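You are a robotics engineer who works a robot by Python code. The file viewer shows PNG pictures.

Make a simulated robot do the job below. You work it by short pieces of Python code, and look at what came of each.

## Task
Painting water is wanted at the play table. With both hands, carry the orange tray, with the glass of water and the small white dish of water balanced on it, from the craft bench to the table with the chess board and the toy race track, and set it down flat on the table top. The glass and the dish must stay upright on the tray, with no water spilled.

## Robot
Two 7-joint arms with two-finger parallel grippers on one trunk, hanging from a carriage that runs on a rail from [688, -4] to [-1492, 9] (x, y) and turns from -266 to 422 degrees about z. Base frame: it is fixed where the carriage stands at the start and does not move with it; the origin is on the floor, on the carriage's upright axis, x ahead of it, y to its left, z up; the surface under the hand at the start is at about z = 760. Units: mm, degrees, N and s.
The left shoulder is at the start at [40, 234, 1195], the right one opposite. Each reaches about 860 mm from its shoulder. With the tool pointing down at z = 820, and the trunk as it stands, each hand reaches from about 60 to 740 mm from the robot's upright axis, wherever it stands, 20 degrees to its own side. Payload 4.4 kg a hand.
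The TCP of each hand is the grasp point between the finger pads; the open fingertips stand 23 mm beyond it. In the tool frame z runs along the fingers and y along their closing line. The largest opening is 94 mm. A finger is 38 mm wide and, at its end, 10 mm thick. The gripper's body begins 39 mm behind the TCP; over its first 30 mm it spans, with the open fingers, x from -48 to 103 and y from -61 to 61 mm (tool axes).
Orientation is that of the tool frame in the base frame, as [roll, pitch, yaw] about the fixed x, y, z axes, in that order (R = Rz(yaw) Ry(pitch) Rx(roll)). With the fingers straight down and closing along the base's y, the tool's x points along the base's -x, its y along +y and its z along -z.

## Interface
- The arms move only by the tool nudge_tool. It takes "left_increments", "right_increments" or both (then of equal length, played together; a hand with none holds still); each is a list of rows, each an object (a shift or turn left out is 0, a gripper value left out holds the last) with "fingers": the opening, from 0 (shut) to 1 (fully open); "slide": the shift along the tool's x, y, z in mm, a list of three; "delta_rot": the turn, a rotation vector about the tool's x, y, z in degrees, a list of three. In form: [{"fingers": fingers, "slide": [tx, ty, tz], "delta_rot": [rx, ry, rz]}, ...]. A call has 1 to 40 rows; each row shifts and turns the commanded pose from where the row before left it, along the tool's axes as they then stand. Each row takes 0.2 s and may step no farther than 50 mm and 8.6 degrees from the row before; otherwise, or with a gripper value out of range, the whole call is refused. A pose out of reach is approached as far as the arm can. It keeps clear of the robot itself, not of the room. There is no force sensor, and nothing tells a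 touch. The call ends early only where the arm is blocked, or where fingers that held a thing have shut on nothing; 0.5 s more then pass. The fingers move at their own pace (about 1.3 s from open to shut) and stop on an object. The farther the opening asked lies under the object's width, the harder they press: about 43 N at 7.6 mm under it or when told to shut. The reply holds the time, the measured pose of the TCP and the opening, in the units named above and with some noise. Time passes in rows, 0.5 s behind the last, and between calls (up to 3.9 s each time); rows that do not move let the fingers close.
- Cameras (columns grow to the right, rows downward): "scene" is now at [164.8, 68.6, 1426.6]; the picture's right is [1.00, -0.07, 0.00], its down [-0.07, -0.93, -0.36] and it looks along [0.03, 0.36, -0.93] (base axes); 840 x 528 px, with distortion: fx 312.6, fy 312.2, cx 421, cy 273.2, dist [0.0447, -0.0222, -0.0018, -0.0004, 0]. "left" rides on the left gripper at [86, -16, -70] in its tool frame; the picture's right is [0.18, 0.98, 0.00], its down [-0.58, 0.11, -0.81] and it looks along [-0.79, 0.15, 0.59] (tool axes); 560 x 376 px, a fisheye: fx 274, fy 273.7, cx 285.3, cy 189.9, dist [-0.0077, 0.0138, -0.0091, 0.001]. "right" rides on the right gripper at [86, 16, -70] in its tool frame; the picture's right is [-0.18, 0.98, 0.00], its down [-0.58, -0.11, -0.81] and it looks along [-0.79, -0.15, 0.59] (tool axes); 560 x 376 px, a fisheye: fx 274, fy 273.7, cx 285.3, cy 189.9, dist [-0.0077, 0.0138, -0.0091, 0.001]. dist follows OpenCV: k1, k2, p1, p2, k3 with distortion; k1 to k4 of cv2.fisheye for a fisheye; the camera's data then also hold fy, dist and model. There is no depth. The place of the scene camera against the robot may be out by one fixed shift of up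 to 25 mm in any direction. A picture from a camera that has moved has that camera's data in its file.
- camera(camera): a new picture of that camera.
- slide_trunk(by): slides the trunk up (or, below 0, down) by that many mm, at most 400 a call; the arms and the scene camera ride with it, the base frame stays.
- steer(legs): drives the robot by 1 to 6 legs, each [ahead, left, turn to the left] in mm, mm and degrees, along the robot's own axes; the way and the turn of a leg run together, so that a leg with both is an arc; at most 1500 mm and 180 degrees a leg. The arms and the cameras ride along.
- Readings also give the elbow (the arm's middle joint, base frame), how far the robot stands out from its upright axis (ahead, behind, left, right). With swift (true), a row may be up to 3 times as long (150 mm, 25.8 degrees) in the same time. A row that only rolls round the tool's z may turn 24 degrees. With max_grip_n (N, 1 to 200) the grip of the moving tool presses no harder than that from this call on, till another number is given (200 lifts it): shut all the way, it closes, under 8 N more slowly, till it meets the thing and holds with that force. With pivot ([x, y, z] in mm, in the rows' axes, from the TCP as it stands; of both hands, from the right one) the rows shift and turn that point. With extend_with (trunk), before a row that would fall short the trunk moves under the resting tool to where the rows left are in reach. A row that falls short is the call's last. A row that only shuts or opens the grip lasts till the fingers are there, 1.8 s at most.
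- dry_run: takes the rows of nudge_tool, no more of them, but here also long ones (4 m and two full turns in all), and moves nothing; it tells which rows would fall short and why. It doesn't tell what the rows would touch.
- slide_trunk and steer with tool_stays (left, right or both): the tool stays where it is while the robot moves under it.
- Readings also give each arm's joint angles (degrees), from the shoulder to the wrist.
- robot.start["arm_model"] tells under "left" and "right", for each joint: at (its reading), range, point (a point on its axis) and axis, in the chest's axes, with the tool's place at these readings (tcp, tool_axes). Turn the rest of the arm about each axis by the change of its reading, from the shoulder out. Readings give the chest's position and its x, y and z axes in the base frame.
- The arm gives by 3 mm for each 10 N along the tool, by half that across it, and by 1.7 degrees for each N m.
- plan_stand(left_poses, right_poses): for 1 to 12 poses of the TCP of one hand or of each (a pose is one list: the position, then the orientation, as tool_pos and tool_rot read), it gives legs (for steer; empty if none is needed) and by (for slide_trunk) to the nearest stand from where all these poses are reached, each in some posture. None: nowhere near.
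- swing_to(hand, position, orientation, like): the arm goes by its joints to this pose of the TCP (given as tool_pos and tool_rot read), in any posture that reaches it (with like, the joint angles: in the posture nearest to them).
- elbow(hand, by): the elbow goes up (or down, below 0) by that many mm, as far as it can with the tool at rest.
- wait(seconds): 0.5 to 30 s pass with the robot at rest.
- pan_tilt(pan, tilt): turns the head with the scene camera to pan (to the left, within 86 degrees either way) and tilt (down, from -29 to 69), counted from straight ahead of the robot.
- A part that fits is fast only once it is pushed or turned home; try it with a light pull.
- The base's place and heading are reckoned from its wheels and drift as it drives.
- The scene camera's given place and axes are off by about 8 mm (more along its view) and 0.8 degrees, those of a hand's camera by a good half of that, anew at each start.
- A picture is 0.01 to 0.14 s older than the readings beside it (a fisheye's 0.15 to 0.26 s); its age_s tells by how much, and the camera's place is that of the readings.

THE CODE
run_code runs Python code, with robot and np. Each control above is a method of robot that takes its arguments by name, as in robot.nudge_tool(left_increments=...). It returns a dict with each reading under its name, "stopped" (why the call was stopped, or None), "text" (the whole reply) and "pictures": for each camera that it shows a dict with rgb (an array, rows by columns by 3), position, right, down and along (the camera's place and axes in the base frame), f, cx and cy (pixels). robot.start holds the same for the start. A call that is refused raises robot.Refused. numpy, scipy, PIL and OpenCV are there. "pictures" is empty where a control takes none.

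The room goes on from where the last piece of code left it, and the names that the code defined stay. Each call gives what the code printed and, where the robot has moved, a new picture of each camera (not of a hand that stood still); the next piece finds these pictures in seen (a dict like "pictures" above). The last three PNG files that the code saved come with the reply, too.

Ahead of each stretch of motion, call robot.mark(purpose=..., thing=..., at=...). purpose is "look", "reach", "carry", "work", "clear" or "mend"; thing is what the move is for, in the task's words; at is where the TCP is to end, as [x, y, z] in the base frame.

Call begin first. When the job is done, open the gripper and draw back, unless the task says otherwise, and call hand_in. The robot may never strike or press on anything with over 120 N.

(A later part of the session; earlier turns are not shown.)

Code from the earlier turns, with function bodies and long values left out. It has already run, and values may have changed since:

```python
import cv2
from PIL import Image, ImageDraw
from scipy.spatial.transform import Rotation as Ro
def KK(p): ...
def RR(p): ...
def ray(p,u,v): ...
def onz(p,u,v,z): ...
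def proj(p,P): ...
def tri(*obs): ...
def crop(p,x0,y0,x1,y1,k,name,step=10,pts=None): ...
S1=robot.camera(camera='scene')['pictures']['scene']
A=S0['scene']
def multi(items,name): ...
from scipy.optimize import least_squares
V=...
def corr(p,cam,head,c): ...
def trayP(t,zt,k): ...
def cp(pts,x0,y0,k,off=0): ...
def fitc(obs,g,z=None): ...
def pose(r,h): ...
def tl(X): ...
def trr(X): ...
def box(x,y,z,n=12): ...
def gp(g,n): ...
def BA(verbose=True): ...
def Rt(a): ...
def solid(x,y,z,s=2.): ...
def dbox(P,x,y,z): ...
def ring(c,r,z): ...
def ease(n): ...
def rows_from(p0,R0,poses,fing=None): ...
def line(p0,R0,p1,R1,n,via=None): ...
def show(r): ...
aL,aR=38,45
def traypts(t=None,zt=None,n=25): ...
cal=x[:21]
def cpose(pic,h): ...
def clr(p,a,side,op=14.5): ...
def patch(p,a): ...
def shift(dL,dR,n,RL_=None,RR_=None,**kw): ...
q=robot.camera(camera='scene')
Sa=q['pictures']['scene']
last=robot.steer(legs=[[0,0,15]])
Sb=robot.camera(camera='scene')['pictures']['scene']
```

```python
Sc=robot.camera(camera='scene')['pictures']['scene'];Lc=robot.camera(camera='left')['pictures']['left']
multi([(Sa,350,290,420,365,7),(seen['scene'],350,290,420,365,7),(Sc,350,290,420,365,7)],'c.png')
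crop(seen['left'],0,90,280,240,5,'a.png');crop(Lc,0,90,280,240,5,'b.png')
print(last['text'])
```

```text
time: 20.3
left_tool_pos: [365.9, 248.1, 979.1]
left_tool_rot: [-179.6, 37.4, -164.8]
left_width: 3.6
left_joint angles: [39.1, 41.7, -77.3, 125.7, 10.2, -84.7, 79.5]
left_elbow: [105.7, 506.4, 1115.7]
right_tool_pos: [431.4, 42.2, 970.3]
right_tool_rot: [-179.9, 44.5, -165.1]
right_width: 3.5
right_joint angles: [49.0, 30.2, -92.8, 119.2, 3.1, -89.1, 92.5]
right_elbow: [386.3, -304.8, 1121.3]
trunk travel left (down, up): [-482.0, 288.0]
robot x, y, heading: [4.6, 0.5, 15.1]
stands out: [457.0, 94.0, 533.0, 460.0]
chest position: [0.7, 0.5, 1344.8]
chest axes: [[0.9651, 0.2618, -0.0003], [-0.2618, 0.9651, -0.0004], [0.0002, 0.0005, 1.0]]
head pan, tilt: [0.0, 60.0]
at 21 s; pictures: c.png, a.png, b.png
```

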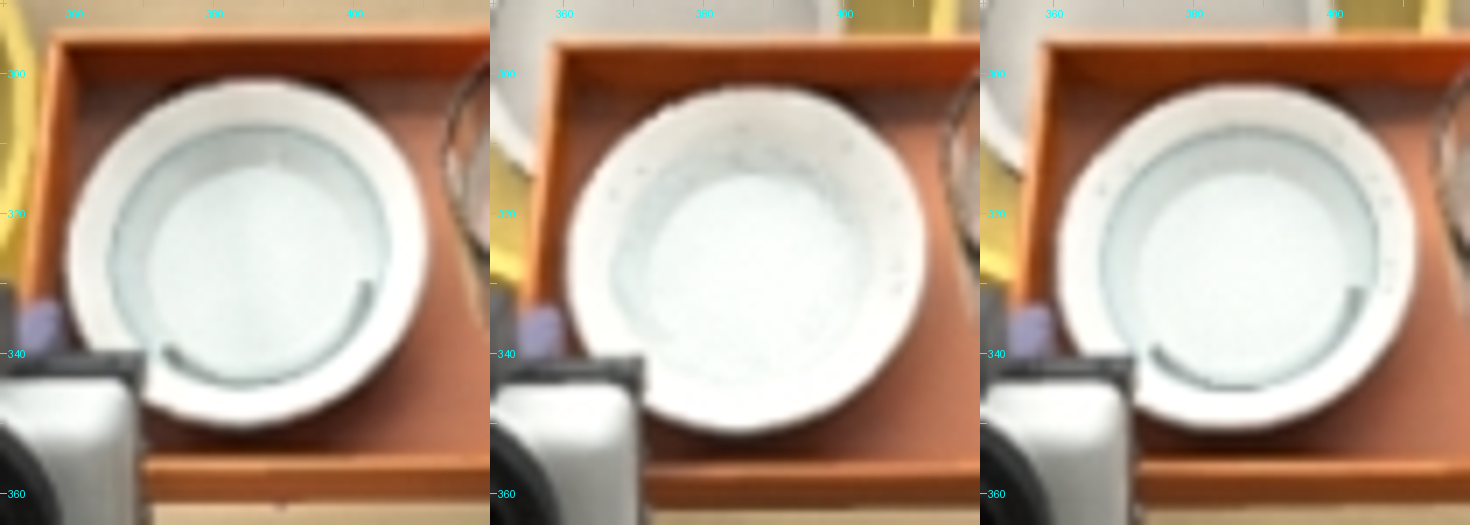

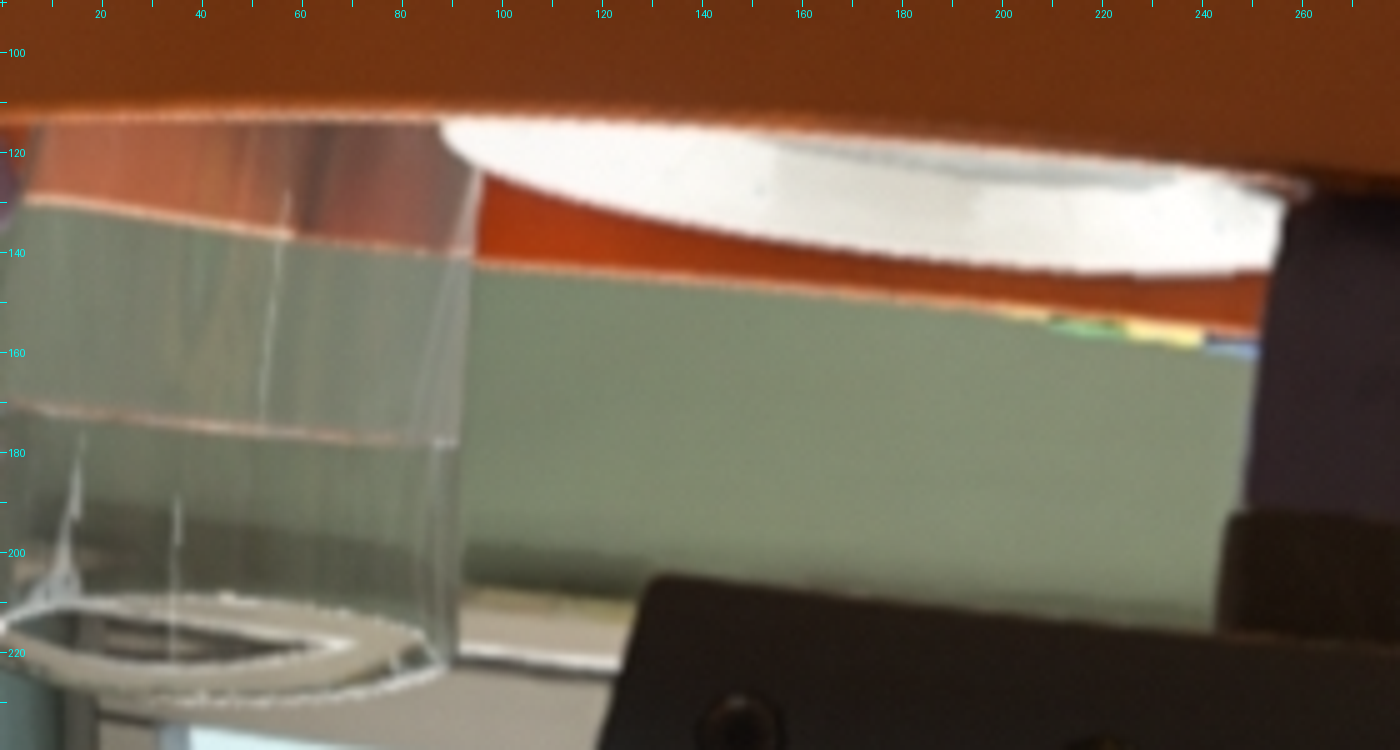

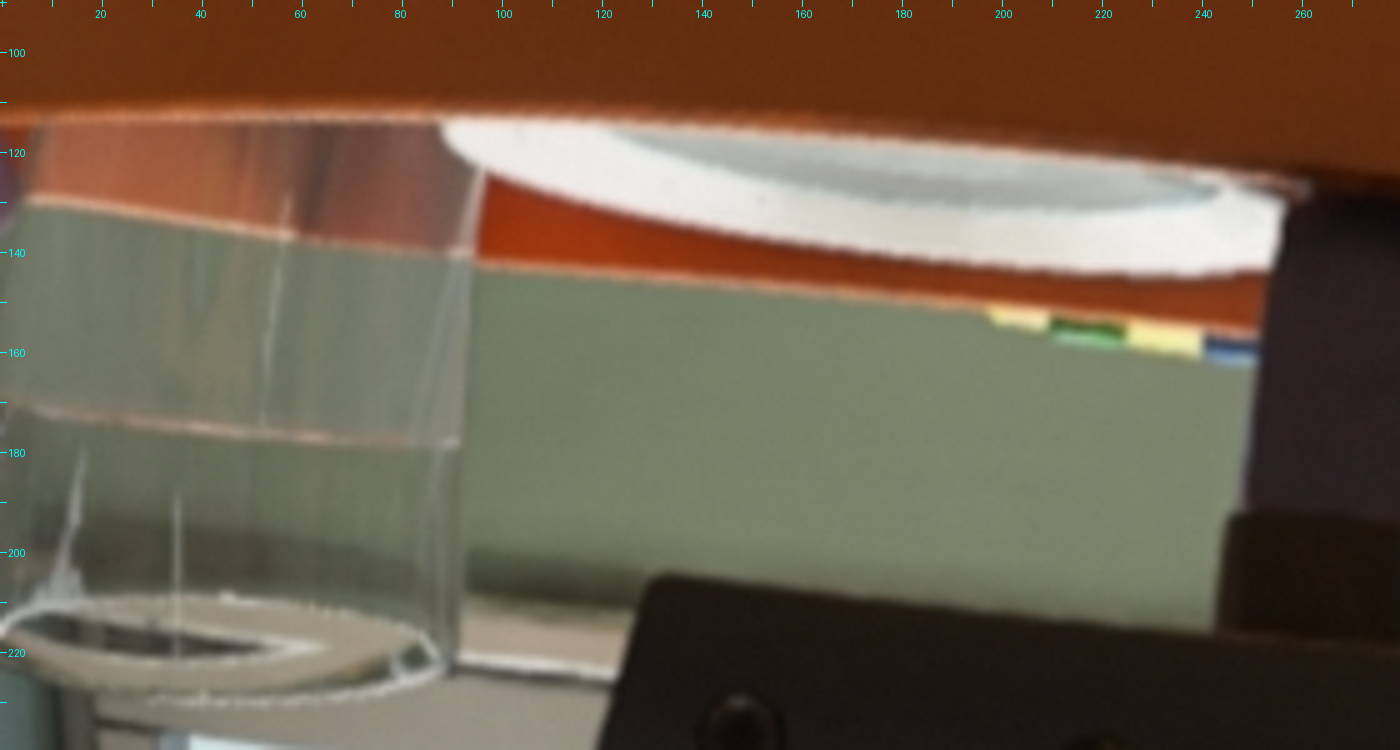

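```python
last=robot.steer(legs=[[0,0,164.5]]);show(last)
Sb=robot.camera(camera='scene')['pictures']['scene']
multi([(Sb,340,285,470,370,8)],'c.png')
```

```text
stopped None
time 28.4
left_tool_pos [-420.0, -140.0, 979.4]
left_tool_rot [-179.5, 37.3, -0.5]
left_width 3.6
right_tool_pos [-426.1, 75.6, 970.6]
right_tool_rot [-179.5, 44.4, -0.7]
right_width 3.5
left_joint angles [39.1, 41.7, -77.3, 125.7, 10.4, -84.7, 79.4]
right_joint angles [48.9, 30.1, -92.6, 119.1, 3.2, -89.3, 92.2]
left_elbow [-238.6, -457.5, 1116.2]
right_elbow [-290.0, 398.2, 1118.5]
robot x, y, heading [-2.0, -2.5, 179.6]
chest position [-0.0, 0.1, 1344.7]
stands out [456.0, 94.0, 533.0, 458.0]
at 29 s; pictures: scene, right, left, c.png
```

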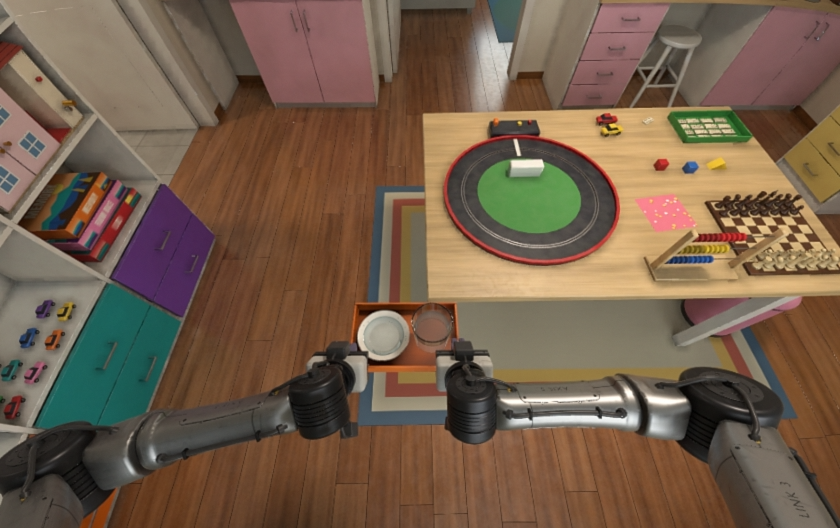

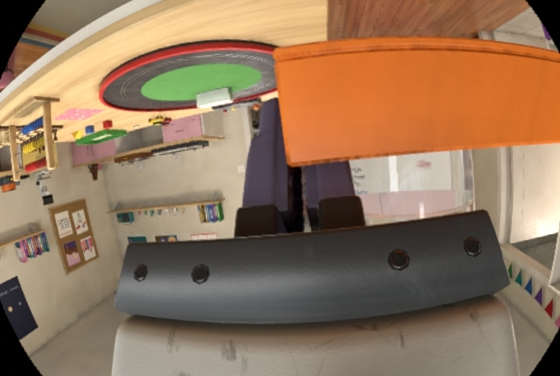

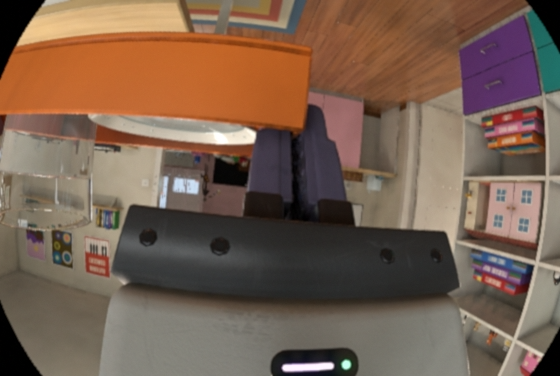

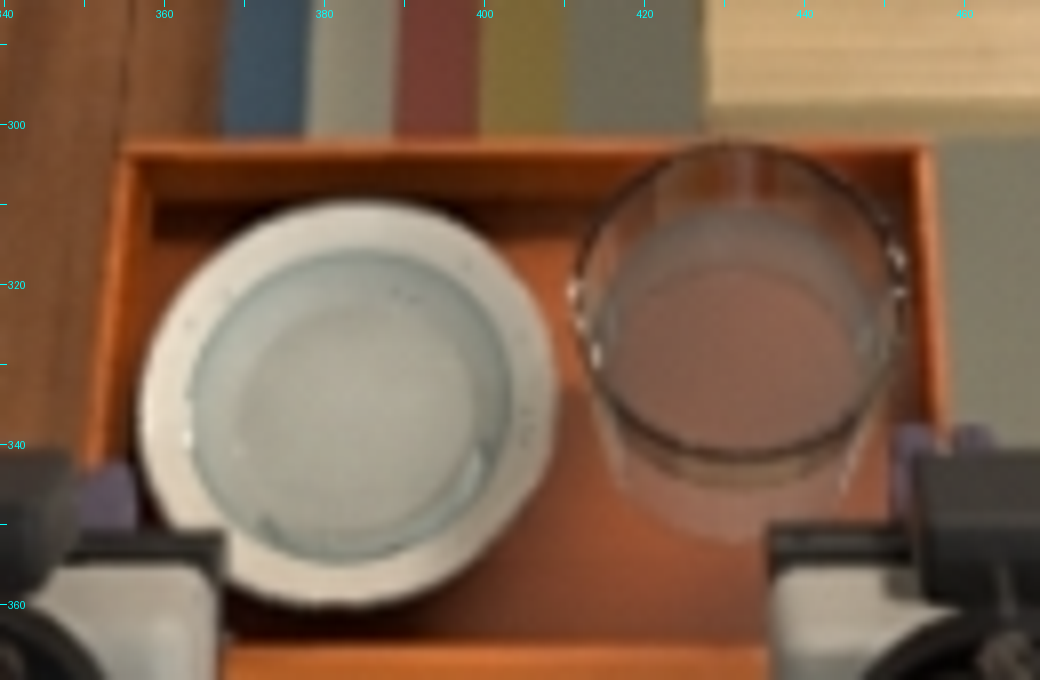

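```python
S8=seen['scene'];L8=seen['left'];R8=seen['right'];r8=last
V.update(S8=(S8,'scene',0.2),L8=(L8,'left',0),R8=(R8,'right',0));C={k:corr(*v,cal) for k,v in V.items()}
crop(S8,600,170,840,320,6,'a.png')
multi([(A,0,0,180,240,4),(S1,0,250,230,440,4)],'b.png')
multi([(R8,0,0,340,200,4)],'c.png')
```

```text
at 29 s; pictures: a.png, b.png, c.png
```

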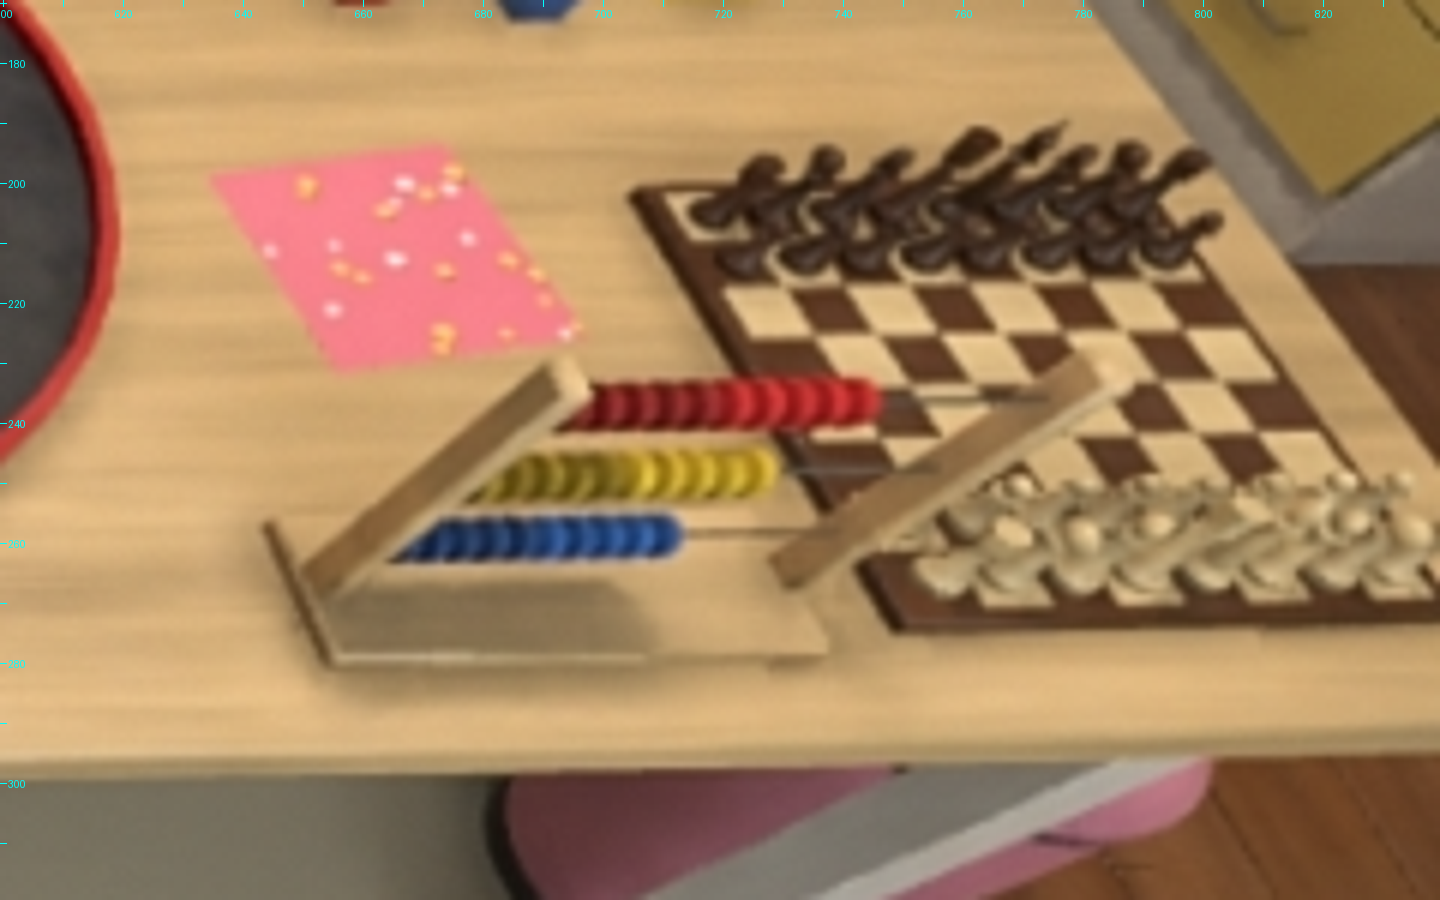

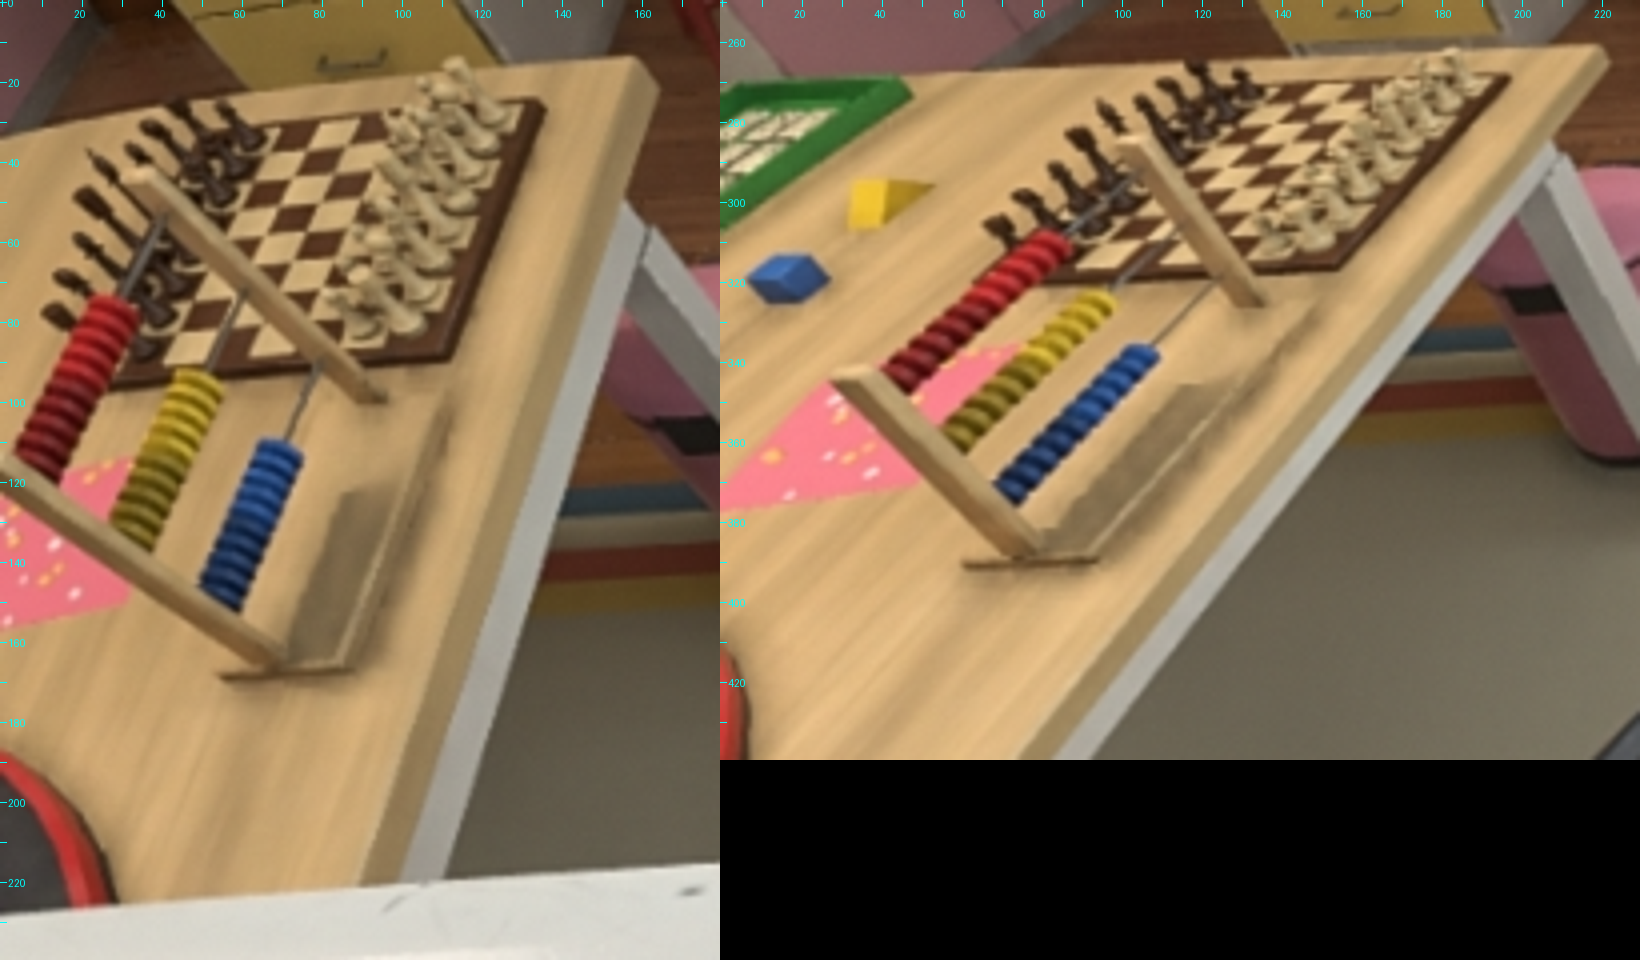

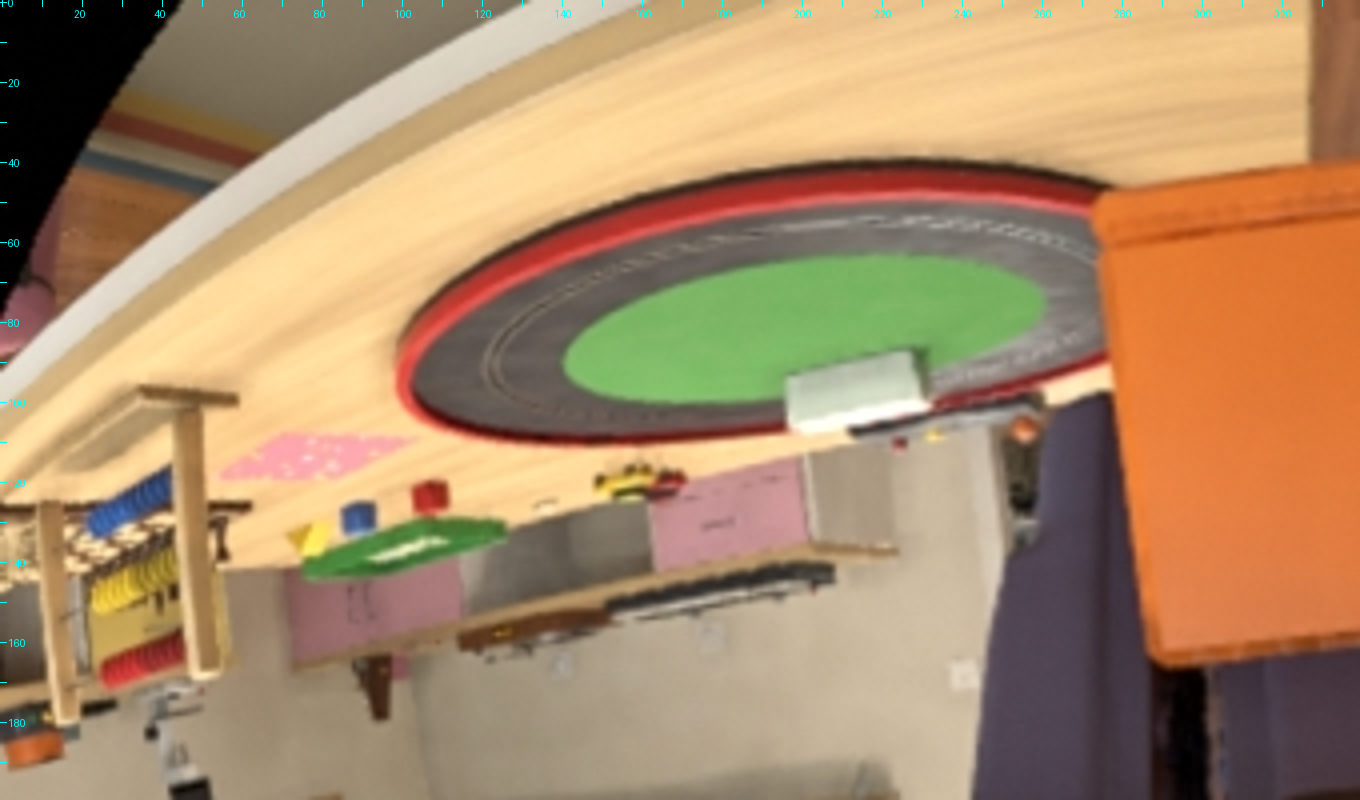

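```python
print('abacus base near',tri((C['S8'],654.3,280.5),(C['A'],88,167.5),(C['S1'],94,390),(C['R8'],34,95.5)))
print('abacus base far',tri((C['S8'],643,258),(C['A'],55.5,169.8),(C['S1'],61.5,391.7),(C['R8'],58.5,98)))
print('pink near-left',tri((C['S8'],655.3,232),(C['A'],32,150.5),(C['R8'],69,107)))
print('pink far-left',tri((C['S8'],634.3,198.8),(C['R8'],104,109)))
print('pink near-right',tri((C['S8'],698,226),(C['R8'],53.5,119)))
print('chess near-left',tri((C['S8'],749,275),(C['A'],112.5,89.5),(C['S1'],154,317)))
print('abacus top',tri((C['S8'],694,233),(C['S1'],33,342.5),(C['R8'],50.5,169)))
def plan(p,z,x0,x1,y0,y1,s=1.,name='a.png',polys=()):
    ys=np.arange(y0,y1,s);xs=np.arange(x0,x1,s);X,Y=np.meshgrid(xs,ys,indexing='ij')
    uv=proj(p,np.c_[X.ravel(),Y.ravel(),np.full(X.size,z)]).reshape(*X.shape,2).astype(np.float32)
    im=Image.fromarray(cv2.remap(p['rgb'],uv[...,0],uv[...,1],cv2.INTER_CUBIC));d=ImageDraw.Draw(im)
    for x in range(int(np.ceil(x0/100))*100,int(x1),100): d.line([0,(x-x0)/s,im.width,(x-x0)/s],fill=(0,160,160));d.text((2,(x-x0)/s),str(x),fill='white')
    for y in range(int(np.ceil(y0/100))*100,int(y1),100): d.line([(y-y0)/s,0,(y-y0)/s,im.height],fill=(0,160,160));d.text(((y-y0)/s+2,2),str(y),fill='white')
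    for P in polys: d.line([((q[1]-y0)/s,(q[0]-x0)/s) for q in list(P)+[P[0]]],fill='blue',width=2)
    im.save(name)
plan(C['S8'],740,-1450,-520,-50,1400)
```

```text
abacus base near (array([-706.1,  722.5,  717. ]), [1.4, 1.2, 0.7, 2.4])
abacus base far (array([-788.4,  718.5,  720.2]), [2.2, 0.8, 1.1, 2.5])
pink near-left (array([-891.4,  800. ,  715.8]), [0.7, 1.6, 1.9])
pink far-left (array([-1037.6,   777.3,   720.5]), [1.3, 1.3])
pink near-right (array([-915.4,  942.9,  718.6]), [7.8, 7.8])
chess near-left (array([-715.4, 1015.6,  718.8]), [0.3, 1.4, 1.4])
abacus top (array([-743.6,  721.3,  907.1]), [0.9, 2.4, 2.8])
at 29 s; pictures: a.png
```

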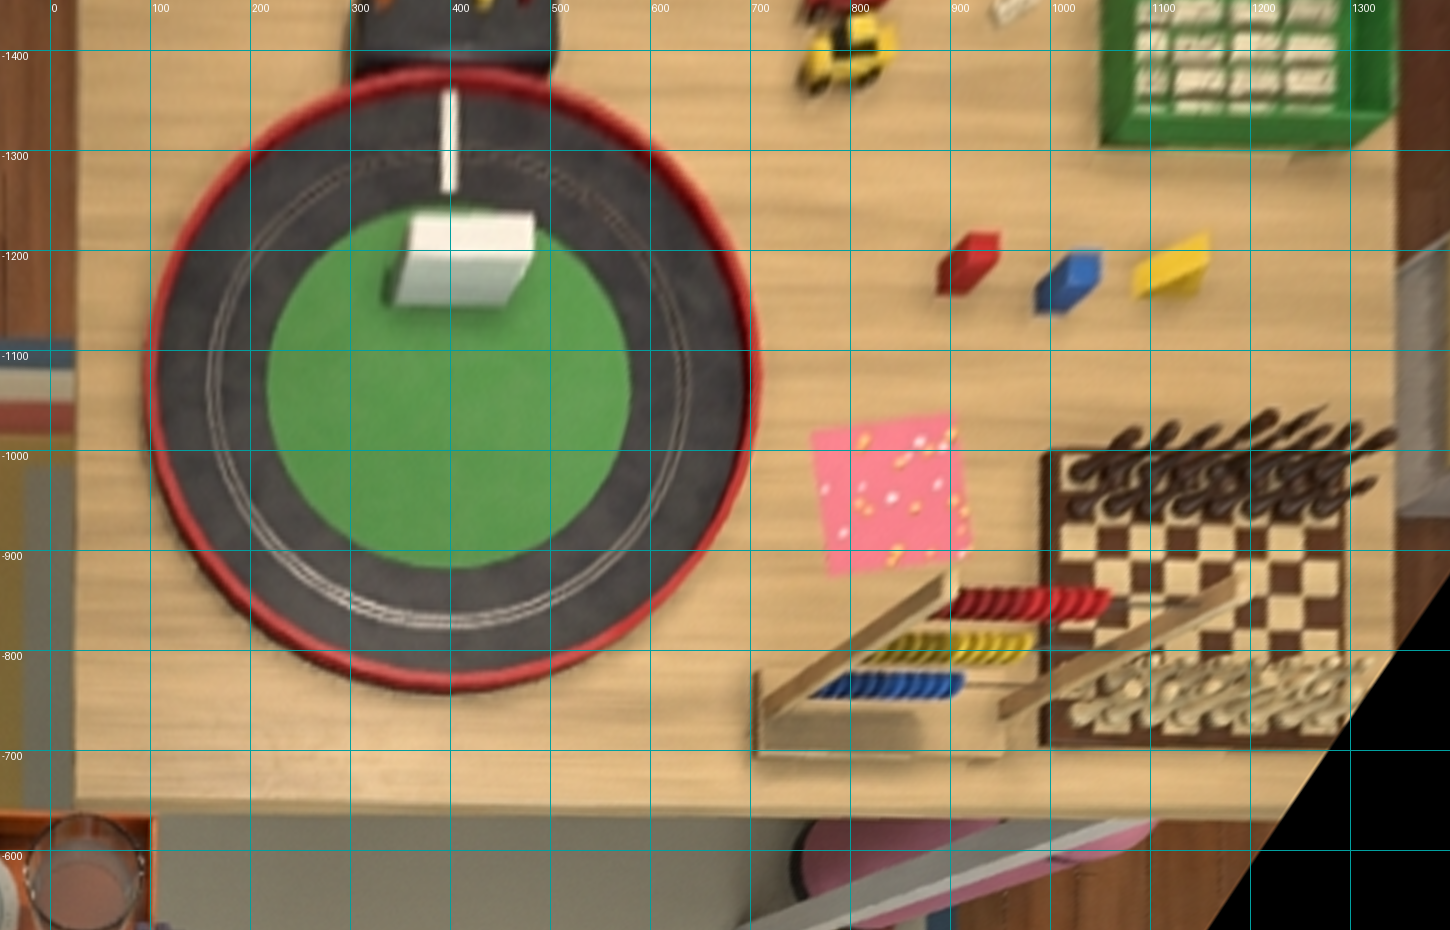

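```python
plan(C['S8'],719,-1700,-560,-50,1420)
crop(S8,410,95,770,200,4,'b.png')
```

```text
at 29 s; pictures: a.png, b.png
```

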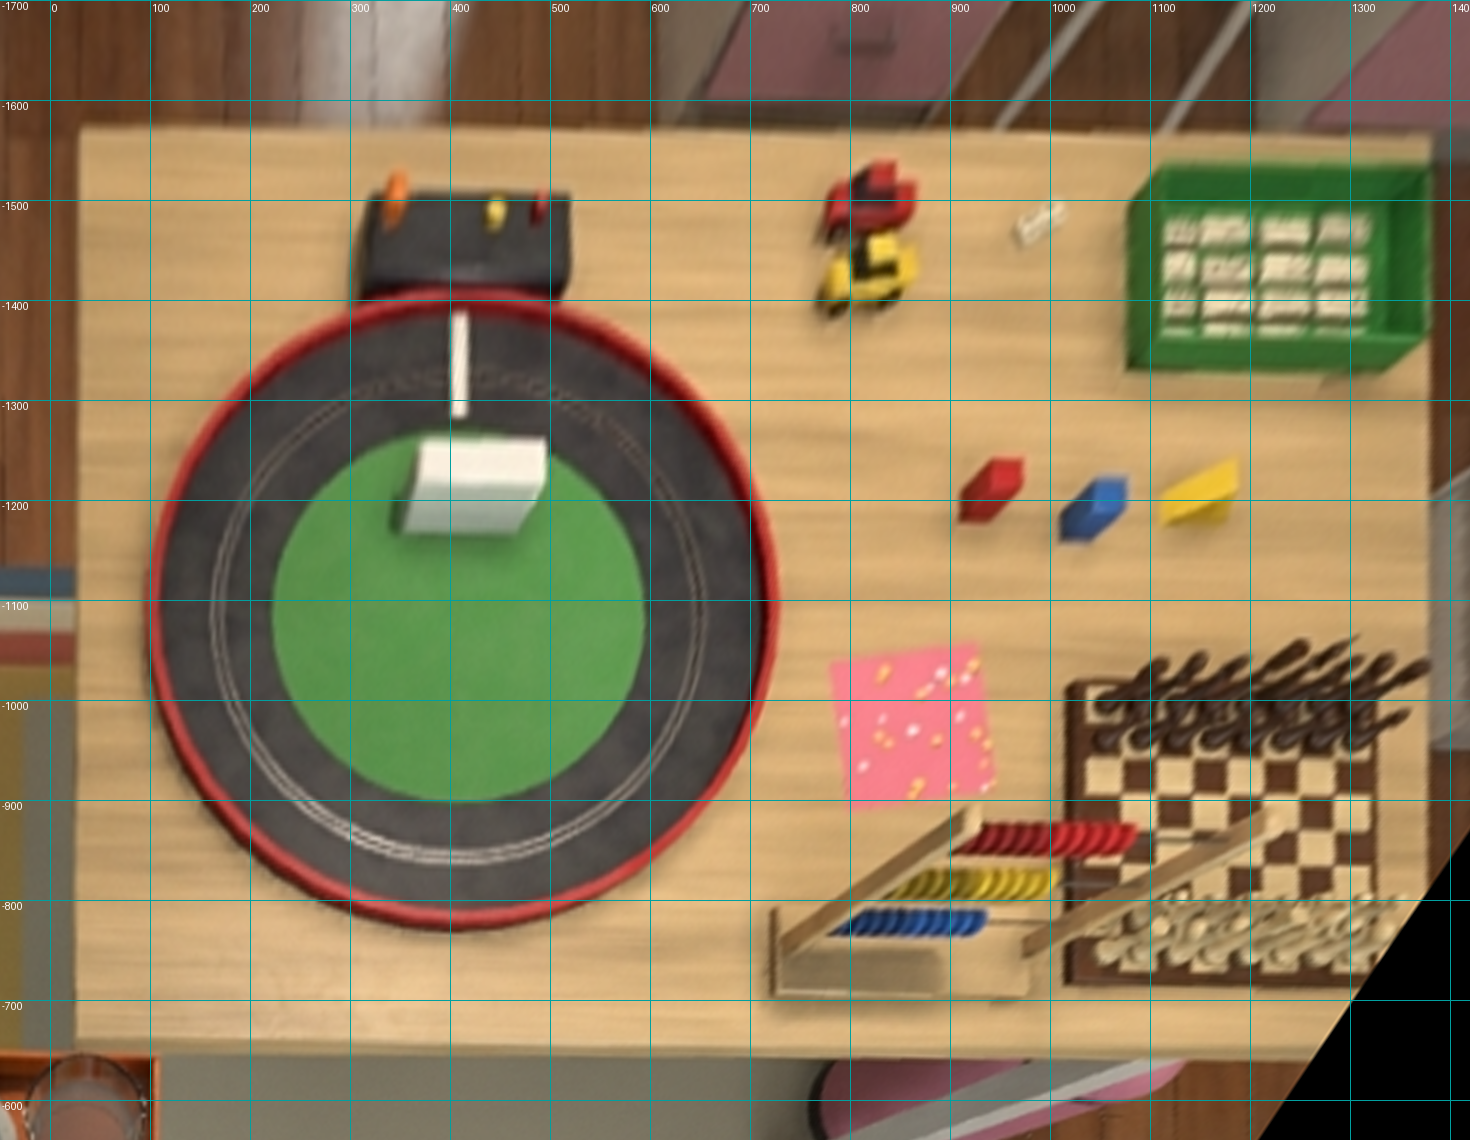

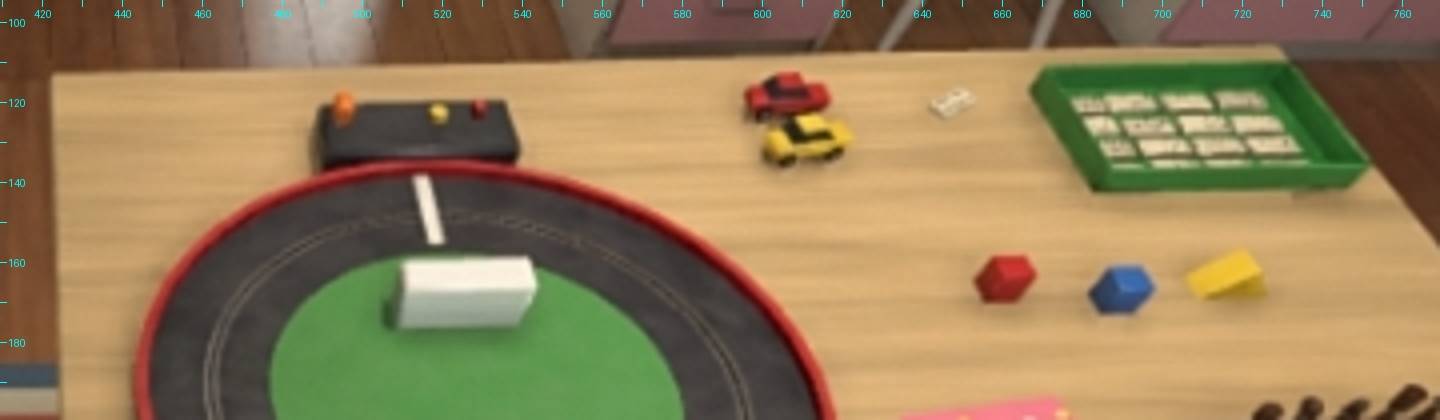

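```python
ZP=719
Mt=np.r_[ring((-1076,401),308,ZP)[::4],ring((-1076,401),305,ZP+25)[::4]]
crop(S8,415,190,640,310,6,'a.png',pts=proj(C['S8'],Mt))
crop(S8,415,100,640,215,6,'b.png',pts=proj(C['S8'],Mt))
multi([(R8,80,0,340,130,4,dict(pts=proj(C['R8'],np.r_[Mt,[[-660,y,ZP] for y in range(30,900,20)],[[x,27,ZP] for x in range(-1500,-660,20)]]))),(L8,90,0,230,60,4,dict(pts=proj(C['L8'],[[x,27,ZP] for x in range(-1500,-660,20)])))],'c.png')
```

```text
at 29 s; pictures: a.png, b.png, c.png
```

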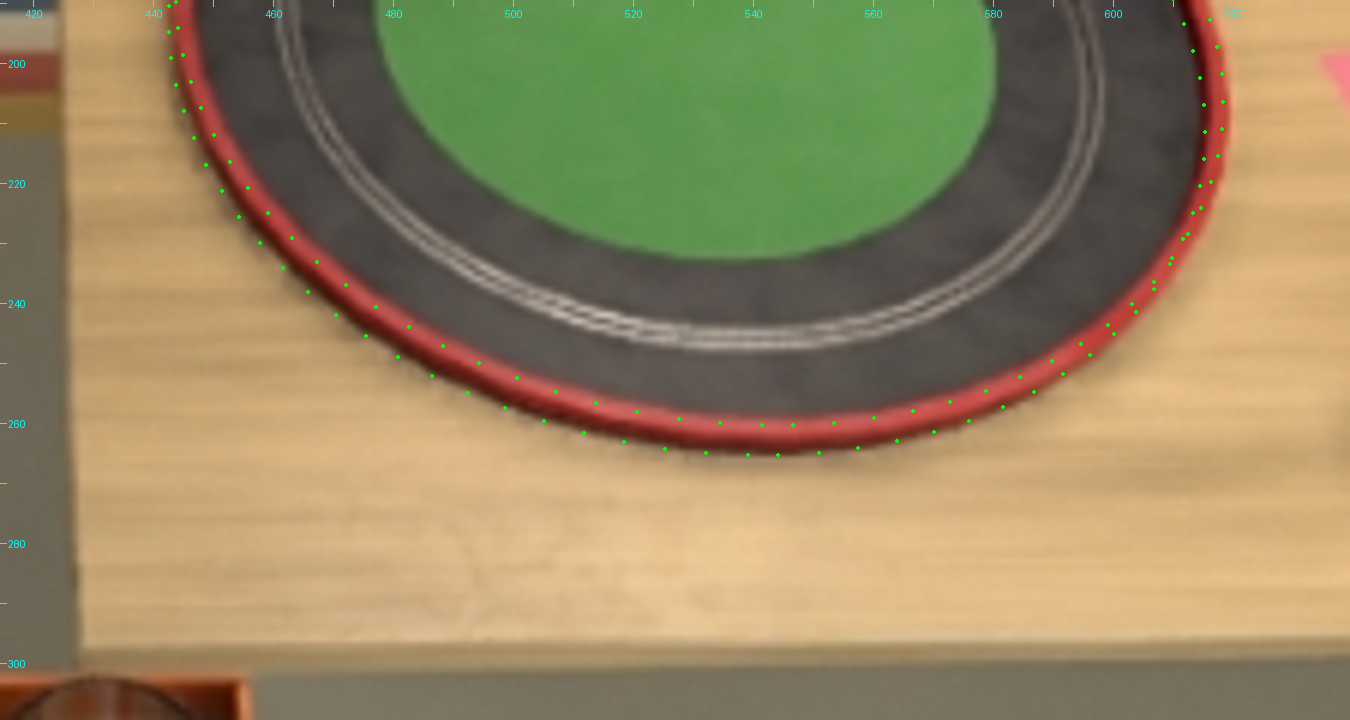

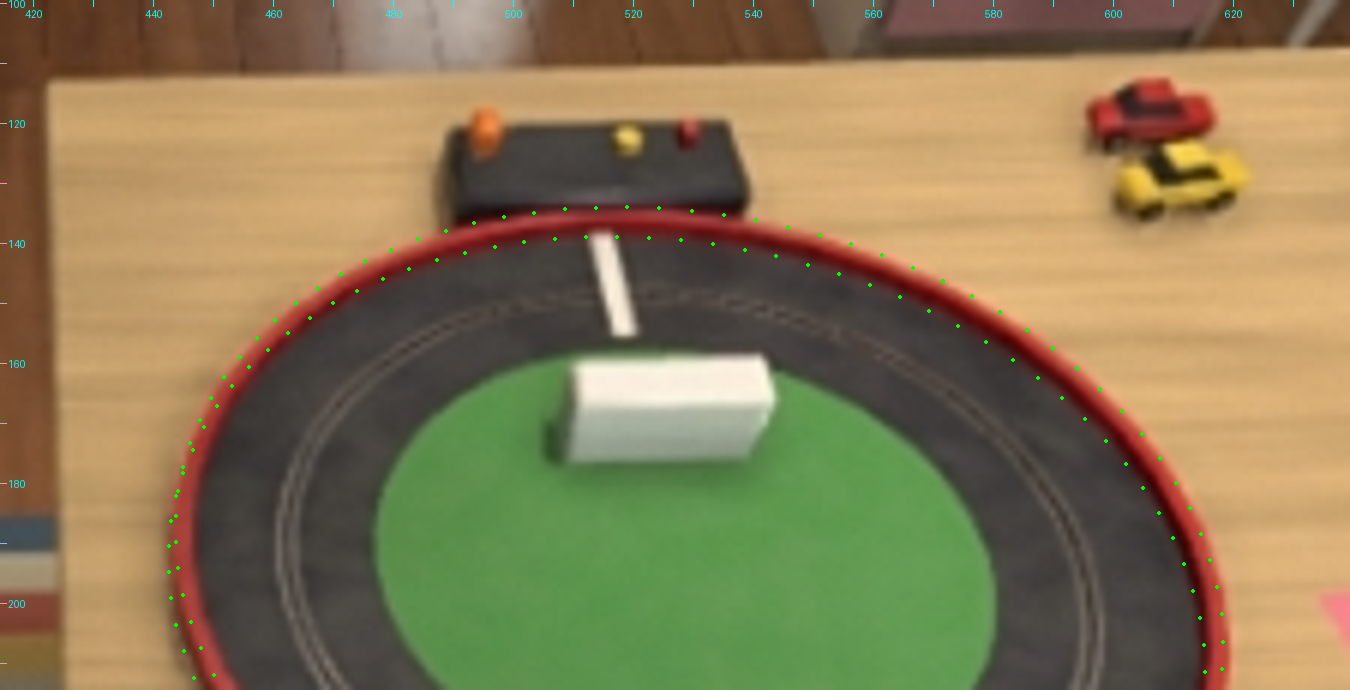

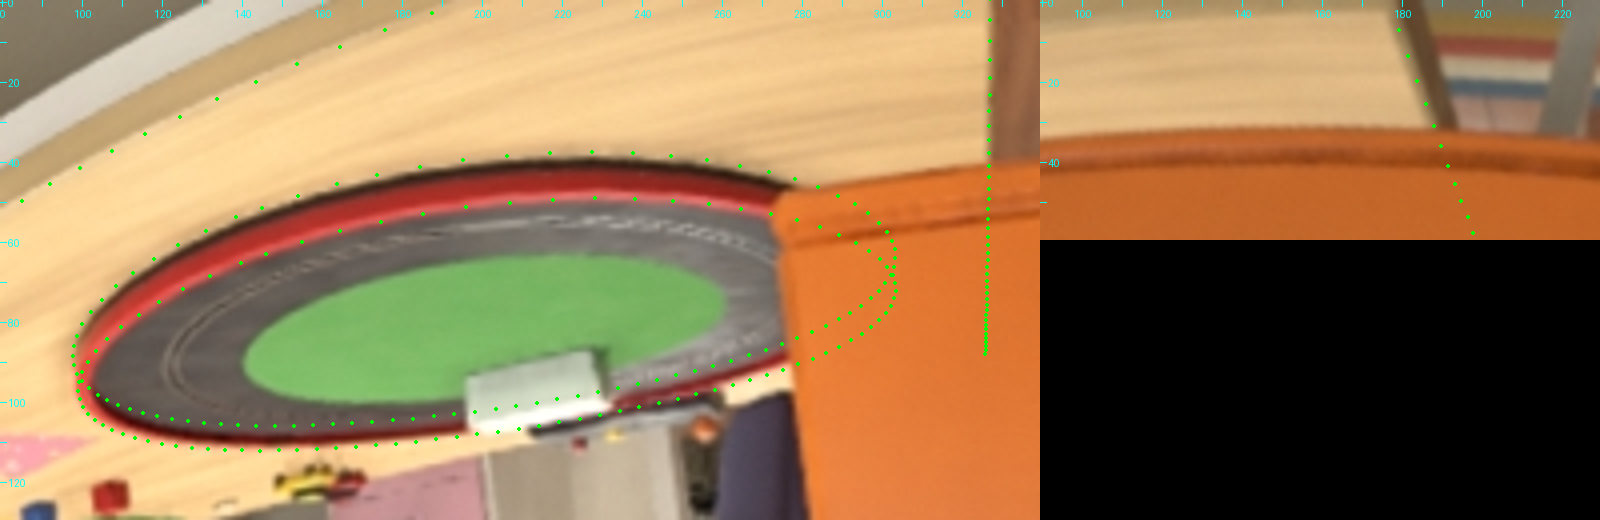

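```python
c0=onz(C['S8'],428,297,ZP);c1=onz(C['S8'],422.4,113.2,ZP);e0=onz(C['S8'],635,295.7,ZP);e1=onz(C['S8'],635,107.3,ZP);print(c0,c1,e0,e1)
TC=np.array([-1076,402.]);TRr=308
def rect(c,h,a=137.4,b=219.3,off=(0,0),n=2):
    f=np.array([np.cos(np.radians(h)),np.sin(np.radians(h))]);l=np.array([-f[1],f[0]]);cs=[(1,1),(1,-1),(-1,-1),(-1,1),(1,1)]
    P=[np.array(cs[i])+(np.array(cs[i+1])-cs[i])*t for i in range(4) for t in np.linspace(0,1,n)[:-1]]
    return np.array([np.array(c[:2])+f*(p[0]*a/2+off[0])+l*(p[1]*b/2+off[1]) for p in P])
def marg(c,h):
    P=rect(c,h,n=25)
    edge=min(P[:,1].min()-27,-660-P[:,0].max(),P[:,0].min()+1572)
    tr=np.linalg.norm(P-TC,axis=1).min()-TRr
    ct=dbox(np.c_[P,np.zeros(len(P))],(-1470,-1380),(303,505),(-50,50))
    return edge,tr,ct
from scipy.optimize import minimize
for nm,g,hs in (('near',(-735,140),range(90,200,10)),('far',(-1470,140),range(60,200,10))):
    for h in hs:
        s=minimize(lambda c:-min(marg(c,h)),g,method='Nelder-Mead')
        cam=np.linalg.norm(rect(s.x,h,36,36,(-152,-93),n=5)-TC,axis=1).min()-TRr
        print(nm,h,s.x,round(-s.fun,1),'cam',round(cam))
```

```text
[-664.4   25.6  719. ] [-1570.9    29.3   719. ] [-654.2  645.8  719. ] [-1570.4   968.5   719. ]
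near 90 [-769.8   95.9] 0.2 cam 274
near 100 [-775.5  109.3] -4.4 cam 264
near 110 [-781.1  123.6] -5.5 cam 251
near 120 [-786.2  138.2] -3.2 cam 235
near 130 [-788.7  150.7] 0.5 cam 220
near 140 [-785.7  157.8] 2.6 cam 211
near 150 [-777.5  159.4] 3.1 cam 206
near 160 [-763.7  155.1] 1.6 cam 204
near 170 [-748.2  148.4] 1.5 cam 199
near 180 [-733.4  141.4] 4.7 cam 192
near 190 [-739.2  139.4] -7.5 cam 160
far 60 [-1425.6   158.4] 17.0 cam 217
far 70 [-1429.9   144.7] 15.6 cam 206
far 80 [-1434.3   131.4] 17.7 cam 194
far 90 [-1438.8   119.2] 23.5 cam 179
far 100 [-1436.6   129.2] 15.5 cam 140
far 110 [-1433.4   141.1] 12.1 cam 98
far 120 [-1429.9   154.1] 12.8 cam 55
far 130 [-1433.    160.9] 10.8 cam 22
far 140 [-1442.1   162. ] 6.8 cam 0
far 150 [-1450.5   163.5] 7.2 cam -23
far 160 [-1457.6   165.9] 12.4 cam -44
far 170 [-1463.6   168.6] 21.7 cam -55
far 180 [-1466.5   165. ] 28.3 cam -54
far 190 [-1441.2   165. ] 18.1 cam -70
at 29 s; pictures: none, as the robot has not moved
```

```python
def Rz(a): return Ro.from_euler('z',a,degrees=True).as_matrix()
# hands in the tray's frame (origin: centre of its underside)
HT={'left':(np.array([419.2-468.8,143.8-35.6,807.5-758.6]),Rt(aL)),'right':(np.array([426.8-468.8,-72.2-35.6,798-758.6]),Rt(aR))}
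def hand(h,c,yaw): return np.array(c,float)+Rz(yaw)@HT[h][0],Rz(yaw)@HT[h][1]
def tray_rows(path):
    return {h+'_increments':rows_from(*hand(h,*path[0]),[hand(h,*q) for q in path[1:]]) for h in HT}
def tpath(c0,y0,c1,y1,n):
    c0=np.array(c0,float);c1=np.array(c1,float)
    return [(c0,y0)]+[(c0+(c1-c0)*s,y0+(y1-y0)*s) for s in ease(n)]
for fx in (320,350,380):
    path=tpath([468.8,35.6,930],0,[fx,-111,770],-89.6,30)+tpath([fx,-111,770],-89.6,[fx,-111,712],-89.6,5)[1:]
    print(fx,robot.dry_run(**tray_rows(path))['text'])
def p6(p,R): return [float(v) for v in np.r_[p,Ro.from_matrix(R).as_euler('xyz',degrees=True)]]
print(robot.plan_stand(left_poses=[p6(*hand('left',[-1439,119,719],90))],right_poses=[p6(*hand('right',[-1439,119,719],90))])['text'])
AM=robot.start['arm_model']
def fk(h,q):
    m=AM[h];R=np.eye(3);t=np.zeros(3);pts=[]
    for i in range(7):
        p=np.array(m['point'][i]);pts.append(R@p+t);Ri=Ro.from_rotvec(np.array(m['axis'][i])*np.radians(q[i]-m['at'][i])).as_matrix()
        t=R@(p-Ri@p)+t;R=R@Ri
    return R@np.array(m['tcp'])+t,R@np.array(m['tool_axes']).T,np.array(pts)
for h in HT:
    q=np.array(last[h+'_joint angles']);print(h,fk(h,q)[0]+[0,0,1345])
    path=tpath([468.8,35.6,930],0,[350,-111,770],-89.6,20)+[(np.array([350,-111,719.]),-89.6)]
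    for i,st in enumerate(path):
        p,R=hand(h,*st);p=p-[0,0,1345];q0=q.copy()
        q=least_squares(lambda q:np.r_[fk(h,q)[0]-p,5*Ro.from_matrix(fk(h,q)[1].T@R).as_rotvec(degrees=True),.05*(q-q0)],q0).x
        if i%3==0: print(q,'elbow',fk(h,q)[2][3]+[0,0,1345],'wrist',fk(h,q)[2][5]+[0,0,1345])
```

```text
320 every row is in reach
350 every row is in reach
380 every row is in reach
legs: [[1046.6, 3.7, 0.0]]
by: -300.0
left [418.9 144.3 979.9]
[ 38.9  41.4 -77.5 125.6   9.1 -85.   79.8] elbow [ 234.2  459.4 1115. ] wrist [ 319.5  143.8 1106.6]
[ 39.1  41.8 -78.1 124.9   9.3 -82.6  78.2] elbow [ 234.   461.  1116.4] wrist [ 320.9  146.  1102.3]
[ 40.6  42.4 -81.3 120.8  10.9 -70.5  69.7] elbow [ 237.2  464.2 1122.4] wrist [ 332.2  154.1 1080.5]
[ 45.6  39.6 -88.4 110.5  18.2 -50.5  52.2] elbow [ 261.2  449.  1130. ] wrist [ 364.7  151.7 1041.5]
[  55.9   29.7 -103.    94.8   35.8  -29.9   28.9] elbow [ 318.2  393.4 1148.6] wrist [410.4 118.6 997.3]
[  70.9   11.  -131.6   79.3   61.6   -5.9   14.1] elbow [ 385.   282.8 1204. ] wrist [443.8  69.6 963.1]
[  76.5   -4.  -151.4   71.1   62.3   10.5   26.1] elbow [ 395.9  193.6 1231.2] wrist [456.2  41.8 947.9]
[  69.    -9.2 -158.8   57.8   59.7   17.4   32.4] elbow [ 373.2  163.4 1186.1] wrist [457.2  39.1 895.6]
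right [427.2 -71.9 970.4]
[ 48.7  30.3 -92.9 119.2   2.3 -88.7  92.4] elbow [ 293.8 -396.6 1120.3] wrist [ 312.3  -72.1 1084. ]
[ 47.5  30.  -92.9 119.4   1.2 -91.   94.2] elbow [ 289.8 -394.3 1114.2] wrist [ 304.8  -69.4 1079.7]
[  41.3   27.4  -92.8  119.2   -3.6 -102.2  102.8] elbow [ 267.8 -379.1 1083.4] wrist [ 270.8  -53.1 1057.9]
[  30.5   21.8  -90.2  114.1   -8.5 -117.1  117.4] elbow [ 222.1 -344.2 1035.2] wrist [ 230.6  -17.7 1018.9]
[  19.2   15.   -82.6  103.6   -9.9 -125.9  133.4] elbow [ 165.7 -301.4  997.3] wrist [217.8  20.7 974.8]
[  12.2    9.7  -73.8   94.    -9.1 -127.5  145.6] elbow [ 127.8 -267.6  981.1] wrist [229.8  40.4 940.6]
[   9.8    7.3  -69.3   89.5   -8.4 -127.1  150.8] elbow [ 114.8 -253.   977.2] wrist [240.1  44.5 925.4]
[   9.3    4.9  -69.1   78.    -8.4 -118.1  153.3] elbow [ 111.5 -237.2  976.1] wrist [241.2  44.8 873. ]
at 29 s; pictures: scene
```

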